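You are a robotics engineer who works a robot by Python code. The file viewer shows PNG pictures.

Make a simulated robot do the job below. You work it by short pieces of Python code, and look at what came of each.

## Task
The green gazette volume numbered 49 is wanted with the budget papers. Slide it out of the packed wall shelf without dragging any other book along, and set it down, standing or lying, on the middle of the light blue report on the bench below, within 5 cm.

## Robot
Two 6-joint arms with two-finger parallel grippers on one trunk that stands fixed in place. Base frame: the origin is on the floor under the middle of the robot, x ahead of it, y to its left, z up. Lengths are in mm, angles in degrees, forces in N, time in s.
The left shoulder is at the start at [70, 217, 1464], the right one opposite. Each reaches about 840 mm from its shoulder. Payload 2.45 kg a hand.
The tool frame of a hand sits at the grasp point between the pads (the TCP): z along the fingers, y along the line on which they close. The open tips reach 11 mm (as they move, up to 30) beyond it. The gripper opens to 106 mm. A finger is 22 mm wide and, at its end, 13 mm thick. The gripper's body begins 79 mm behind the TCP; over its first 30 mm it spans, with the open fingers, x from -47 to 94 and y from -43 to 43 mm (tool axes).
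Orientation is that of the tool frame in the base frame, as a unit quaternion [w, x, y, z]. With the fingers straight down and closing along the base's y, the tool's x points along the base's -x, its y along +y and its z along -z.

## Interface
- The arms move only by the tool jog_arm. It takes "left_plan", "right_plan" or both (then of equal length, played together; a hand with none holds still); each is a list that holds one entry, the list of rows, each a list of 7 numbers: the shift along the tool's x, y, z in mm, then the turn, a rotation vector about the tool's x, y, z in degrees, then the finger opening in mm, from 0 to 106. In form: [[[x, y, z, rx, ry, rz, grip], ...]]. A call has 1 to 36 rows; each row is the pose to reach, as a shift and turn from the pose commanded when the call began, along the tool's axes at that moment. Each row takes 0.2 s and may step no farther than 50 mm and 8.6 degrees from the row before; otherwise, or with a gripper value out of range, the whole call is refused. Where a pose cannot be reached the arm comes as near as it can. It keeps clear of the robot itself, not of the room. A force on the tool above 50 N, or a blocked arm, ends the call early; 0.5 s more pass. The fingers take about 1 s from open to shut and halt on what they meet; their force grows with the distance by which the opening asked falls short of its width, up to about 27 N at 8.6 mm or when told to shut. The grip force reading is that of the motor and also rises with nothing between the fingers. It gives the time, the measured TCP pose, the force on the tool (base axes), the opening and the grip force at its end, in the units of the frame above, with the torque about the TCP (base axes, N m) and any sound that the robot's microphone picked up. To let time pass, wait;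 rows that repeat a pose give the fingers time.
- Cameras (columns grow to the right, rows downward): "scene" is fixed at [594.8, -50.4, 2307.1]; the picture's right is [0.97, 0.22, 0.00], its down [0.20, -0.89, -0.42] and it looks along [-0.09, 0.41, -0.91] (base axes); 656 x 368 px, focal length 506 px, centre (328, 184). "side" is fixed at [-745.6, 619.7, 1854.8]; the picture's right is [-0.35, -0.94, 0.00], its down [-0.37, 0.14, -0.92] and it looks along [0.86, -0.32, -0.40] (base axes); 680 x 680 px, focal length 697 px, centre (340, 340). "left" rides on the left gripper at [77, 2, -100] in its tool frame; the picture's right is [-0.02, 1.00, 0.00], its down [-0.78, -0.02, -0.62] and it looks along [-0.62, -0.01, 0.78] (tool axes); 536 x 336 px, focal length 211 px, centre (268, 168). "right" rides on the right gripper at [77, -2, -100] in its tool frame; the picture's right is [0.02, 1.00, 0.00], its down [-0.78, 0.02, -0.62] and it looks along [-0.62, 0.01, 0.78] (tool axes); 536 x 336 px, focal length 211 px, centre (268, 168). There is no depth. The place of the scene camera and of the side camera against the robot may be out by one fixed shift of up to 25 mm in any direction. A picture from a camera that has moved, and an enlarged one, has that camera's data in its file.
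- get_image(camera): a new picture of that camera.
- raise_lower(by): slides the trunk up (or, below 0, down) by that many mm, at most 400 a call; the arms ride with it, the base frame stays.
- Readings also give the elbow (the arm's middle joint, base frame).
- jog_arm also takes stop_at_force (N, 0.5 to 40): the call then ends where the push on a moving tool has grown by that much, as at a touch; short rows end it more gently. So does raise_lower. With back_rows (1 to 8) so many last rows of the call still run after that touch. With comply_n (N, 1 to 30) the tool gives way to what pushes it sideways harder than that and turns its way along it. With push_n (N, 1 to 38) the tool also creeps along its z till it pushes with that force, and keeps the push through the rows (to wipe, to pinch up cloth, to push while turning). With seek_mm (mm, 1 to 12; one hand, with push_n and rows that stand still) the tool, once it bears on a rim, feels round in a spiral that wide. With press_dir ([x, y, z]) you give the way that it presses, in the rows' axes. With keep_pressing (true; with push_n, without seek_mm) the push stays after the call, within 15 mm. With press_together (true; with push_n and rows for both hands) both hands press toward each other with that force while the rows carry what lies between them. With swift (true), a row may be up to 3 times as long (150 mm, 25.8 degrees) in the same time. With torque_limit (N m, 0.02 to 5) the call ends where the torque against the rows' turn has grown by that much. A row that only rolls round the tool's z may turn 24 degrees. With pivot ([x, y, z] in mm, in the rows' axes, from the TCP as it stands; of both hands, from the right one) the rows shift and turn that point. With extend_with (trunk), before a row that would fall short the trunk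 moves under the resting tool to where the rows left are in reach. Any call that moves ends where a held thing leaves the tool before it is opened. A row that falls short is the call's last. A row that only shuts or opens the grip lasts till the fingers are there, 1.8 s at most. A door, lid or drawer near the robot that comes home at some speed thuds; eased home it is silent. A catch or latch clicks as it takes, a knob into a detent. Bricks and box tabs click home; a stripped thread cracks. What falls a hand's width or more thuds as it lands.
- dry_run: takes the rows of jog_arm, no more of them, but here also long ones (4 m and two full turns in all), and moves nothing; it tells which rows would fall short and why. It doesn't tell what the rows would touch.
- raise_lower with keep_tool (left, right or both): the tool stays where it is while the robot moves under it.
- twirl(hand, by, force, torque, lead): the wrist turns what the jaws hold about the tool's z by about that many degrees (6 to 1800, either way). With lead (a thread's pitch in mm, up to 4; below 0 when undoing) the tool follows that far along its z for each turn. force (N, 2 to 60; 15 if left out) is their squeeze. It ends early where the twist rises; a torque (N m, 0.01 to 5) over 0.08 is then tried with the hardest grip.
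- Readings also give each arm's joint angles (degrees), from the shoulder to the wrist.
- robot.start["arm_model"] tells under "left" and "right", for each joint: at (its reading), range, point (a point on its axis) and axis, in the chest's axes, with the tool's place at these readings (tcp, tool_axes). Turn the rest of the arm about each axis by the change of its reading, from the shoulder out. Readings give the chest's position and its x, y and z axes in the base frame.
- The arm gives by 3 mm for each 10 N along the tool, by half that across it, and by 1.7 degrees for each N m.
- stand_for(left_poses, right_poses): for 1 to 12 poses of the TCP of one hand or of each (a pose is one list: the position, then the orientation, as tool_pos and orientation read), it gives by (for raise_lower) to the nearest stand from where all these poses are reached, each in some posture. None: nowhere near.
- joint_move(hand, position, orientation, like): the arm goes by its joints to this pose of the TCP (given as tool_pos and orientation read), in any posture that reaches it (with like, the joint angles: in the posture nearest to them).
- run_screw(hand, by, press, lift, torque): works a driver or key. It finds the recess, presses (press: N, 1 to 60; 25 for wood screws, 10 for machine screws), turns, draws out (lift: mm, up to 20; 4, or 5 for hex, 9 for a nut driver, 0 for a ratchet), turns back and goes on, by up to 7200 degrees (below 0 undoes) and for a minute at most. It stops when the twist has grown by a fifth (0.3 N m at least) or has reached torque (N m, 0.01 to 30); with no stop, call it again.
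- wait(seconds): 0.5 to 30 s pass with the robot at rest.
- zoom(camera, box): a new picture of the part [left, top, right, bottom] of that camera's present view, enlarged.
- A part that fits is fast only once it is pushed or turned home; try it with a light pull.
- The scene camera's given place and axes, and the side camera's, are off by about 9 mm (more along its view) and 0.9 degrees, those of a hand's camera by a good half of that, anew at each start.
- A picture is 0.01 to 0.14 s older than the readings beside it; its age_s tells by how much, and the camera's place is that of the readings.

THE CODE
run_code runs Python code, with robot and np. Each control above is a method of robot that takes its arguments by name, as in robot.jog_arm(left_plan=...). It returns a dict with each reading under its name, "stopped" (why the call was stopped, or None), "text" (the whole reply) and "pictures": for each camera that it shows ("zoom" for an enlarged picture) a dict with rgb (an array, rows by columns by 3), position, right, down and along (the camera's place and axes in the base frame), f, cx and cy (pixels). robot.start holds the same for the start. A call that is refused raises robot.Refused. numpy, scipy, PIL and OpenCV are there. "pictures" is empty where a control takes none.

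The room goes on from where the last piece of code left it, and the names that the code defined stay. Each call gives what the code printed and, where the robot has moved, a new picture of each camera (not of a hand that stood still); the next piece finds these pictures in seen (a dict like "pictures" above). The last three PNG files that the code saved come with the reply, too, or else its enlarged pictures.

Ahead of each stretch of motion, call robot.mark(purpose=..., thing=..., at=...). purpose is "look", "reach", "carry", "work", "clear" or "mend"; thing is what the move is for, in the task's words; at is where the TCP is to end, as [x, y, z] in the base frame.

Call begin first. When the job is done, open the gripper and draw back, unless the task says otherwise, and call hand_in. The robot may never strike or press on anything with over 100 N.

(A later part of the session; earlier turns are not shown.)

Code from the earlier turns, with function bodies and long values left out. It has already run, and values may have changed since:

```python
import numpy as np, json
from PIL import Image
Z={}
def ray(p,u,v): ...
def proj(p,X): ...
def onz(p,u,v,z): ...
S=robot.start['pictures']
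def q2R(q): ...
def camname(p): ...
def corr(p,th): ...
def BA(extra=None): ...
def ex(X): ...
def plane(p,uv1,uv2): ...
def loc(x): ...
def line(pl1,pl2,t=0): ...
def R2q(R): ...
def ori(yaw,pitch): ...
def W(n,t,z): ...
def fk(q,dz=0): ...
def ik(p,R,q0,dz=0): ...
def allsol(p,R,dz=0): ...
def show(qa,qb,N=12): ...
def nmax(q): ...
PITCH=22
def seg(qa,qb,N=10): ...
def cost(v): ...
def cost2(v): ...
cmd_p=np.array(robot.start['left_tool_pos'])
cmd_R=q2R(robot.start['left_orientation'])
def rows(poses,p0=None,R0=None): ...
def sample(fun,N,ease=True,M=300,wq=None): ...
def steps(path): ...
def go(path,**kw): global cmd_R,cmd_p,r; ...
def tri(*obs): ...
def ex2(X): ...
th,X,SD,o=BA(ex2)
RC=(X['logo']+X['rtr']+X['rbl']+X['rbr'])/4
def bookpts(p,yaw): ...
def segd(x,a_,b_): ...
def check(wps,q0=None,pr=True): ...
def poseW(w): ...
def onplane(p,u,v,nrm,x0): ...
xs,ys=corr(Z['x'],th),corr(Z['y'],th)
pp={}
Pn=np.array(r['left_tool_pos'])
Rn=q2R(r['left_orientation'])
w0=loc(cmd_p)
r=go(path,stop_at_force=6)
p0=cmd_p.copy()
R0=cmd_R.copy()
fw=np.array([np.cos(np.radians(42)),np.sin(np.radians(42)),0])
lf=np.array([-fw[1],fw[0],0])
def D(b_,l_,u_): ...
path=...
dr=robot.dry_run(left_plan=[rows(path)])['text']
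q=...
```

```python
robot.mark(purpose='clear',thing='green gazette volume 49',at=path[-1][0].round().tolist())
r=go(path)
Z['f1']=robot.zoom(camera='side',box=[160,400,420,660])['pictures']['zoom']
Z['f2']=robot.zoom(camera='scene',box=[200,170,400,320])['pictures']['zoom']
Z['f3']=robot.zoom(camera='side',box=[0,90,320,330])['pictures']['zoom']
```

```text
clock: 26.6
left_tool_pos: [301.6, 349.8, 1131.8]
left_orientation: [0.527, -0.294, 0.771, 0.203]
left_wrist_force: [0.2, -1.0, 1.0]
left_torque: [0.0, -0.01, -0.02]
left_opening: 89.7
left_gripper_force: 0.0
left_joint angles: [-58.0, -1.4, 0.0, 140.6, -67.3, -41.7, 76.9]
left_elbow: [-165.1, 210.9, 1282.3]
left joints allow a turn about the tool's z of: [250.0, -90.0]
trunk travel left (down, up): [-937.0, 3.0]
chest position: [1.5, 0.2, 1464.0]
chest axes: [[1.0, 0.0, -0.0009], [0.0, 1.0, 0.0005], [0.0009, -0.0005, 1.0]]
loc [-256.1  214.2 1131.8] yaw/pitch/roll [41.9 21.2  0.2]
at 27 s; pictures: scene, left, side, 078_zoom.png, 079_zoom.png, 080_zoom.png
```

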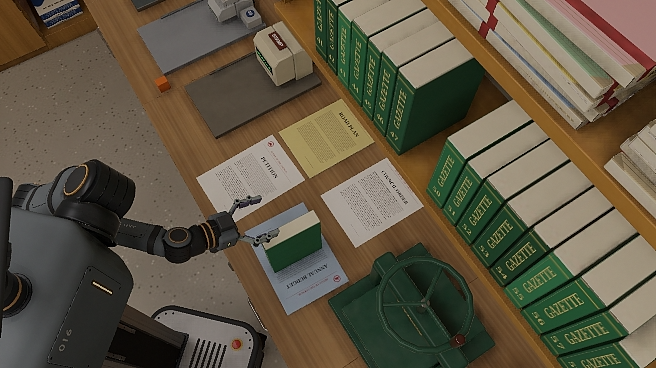

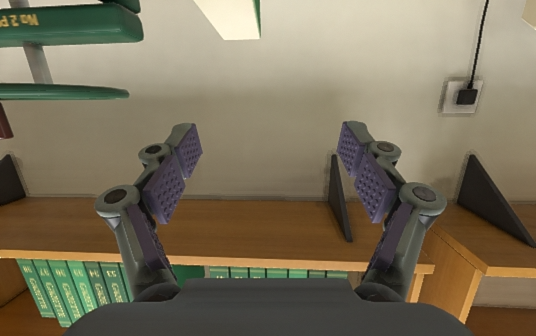

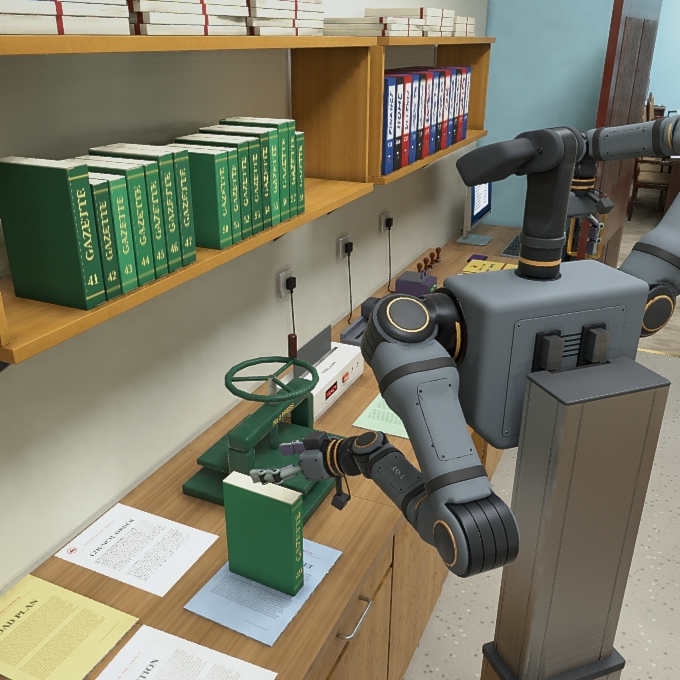

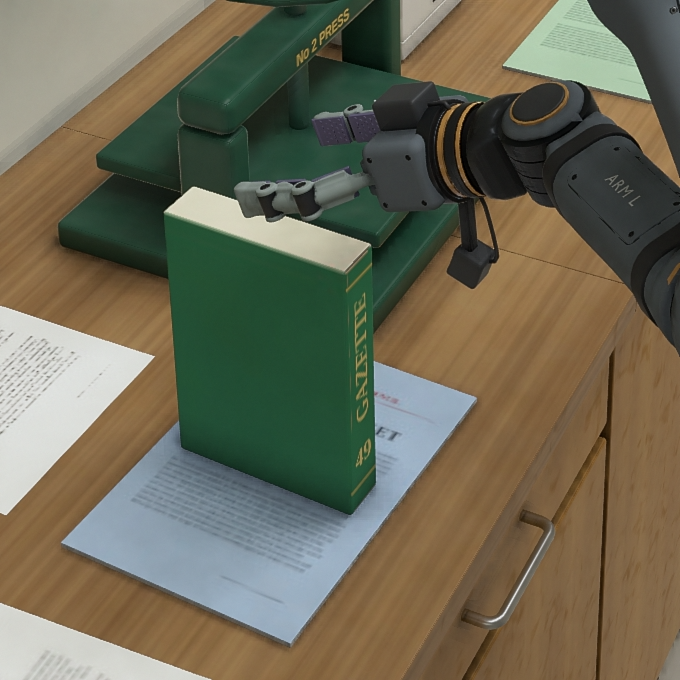

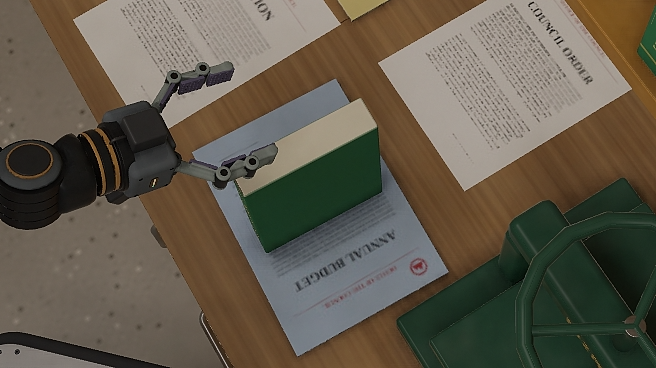

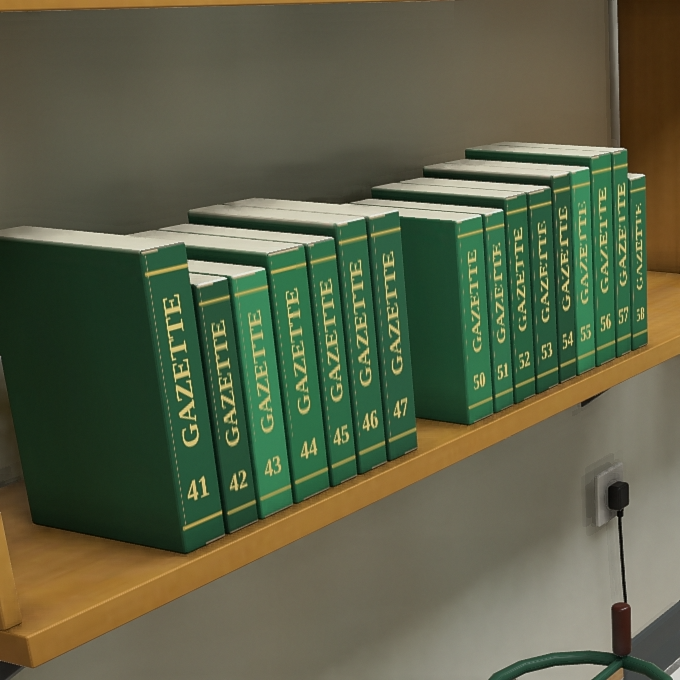

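```python
f1,f2=corr(Z['f1'],th),corr(Z['f2'],th)
zr=tri((f1,477,398),(f2,298,356))[0][2]
rep=[onz(f1,477,398,zr),onz(f1,62,544,zr)];bk=[onz(f1,181,447,zr),onz(f1,377,485,zr)]
print('side: offset',np.mean(bk,0)-np.mean(rep,0))
rep=[onz(f2,192,154,zr),onz(f2,448,272,zr)];bk=(onz(f2,267,253,zr)+onz(f2,382,191,zr))/2+20.5*lf
print('scene: offset',bk-np.mean(rep,0))
im=np.hstack([S['scene']['rgb'][:,300:],seen['scene']['rgb'][:,300:],np.clip(np.abs(S['scene']['rgb'][:,300:].astype(int)-seen['scene']['rgb'][:,300:])*3,0,255).astype(np.uint8)])
Image.fromarray(im).save('cmp.png')
```

```text
side: offset [2.4 1.4 0. ]
scene: offset [-1.  5.  0.]
at 27 s; pictures: cmp.png
```

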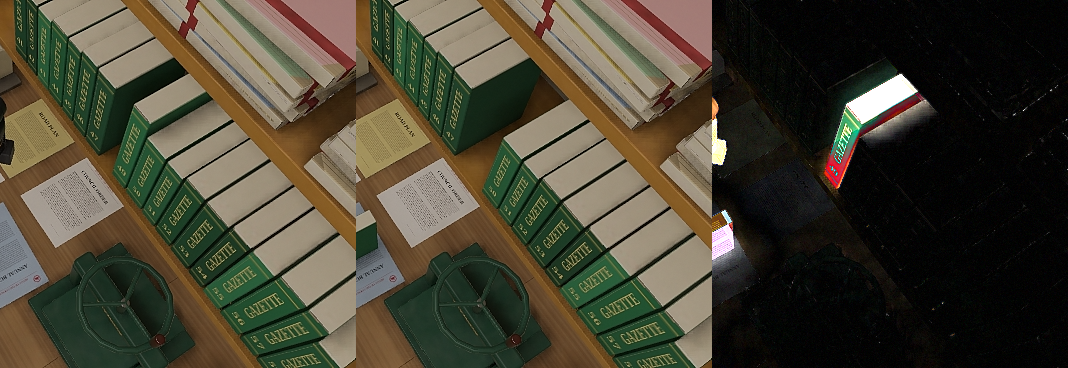

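Request:
hand_in()

```text
Handed in.
```

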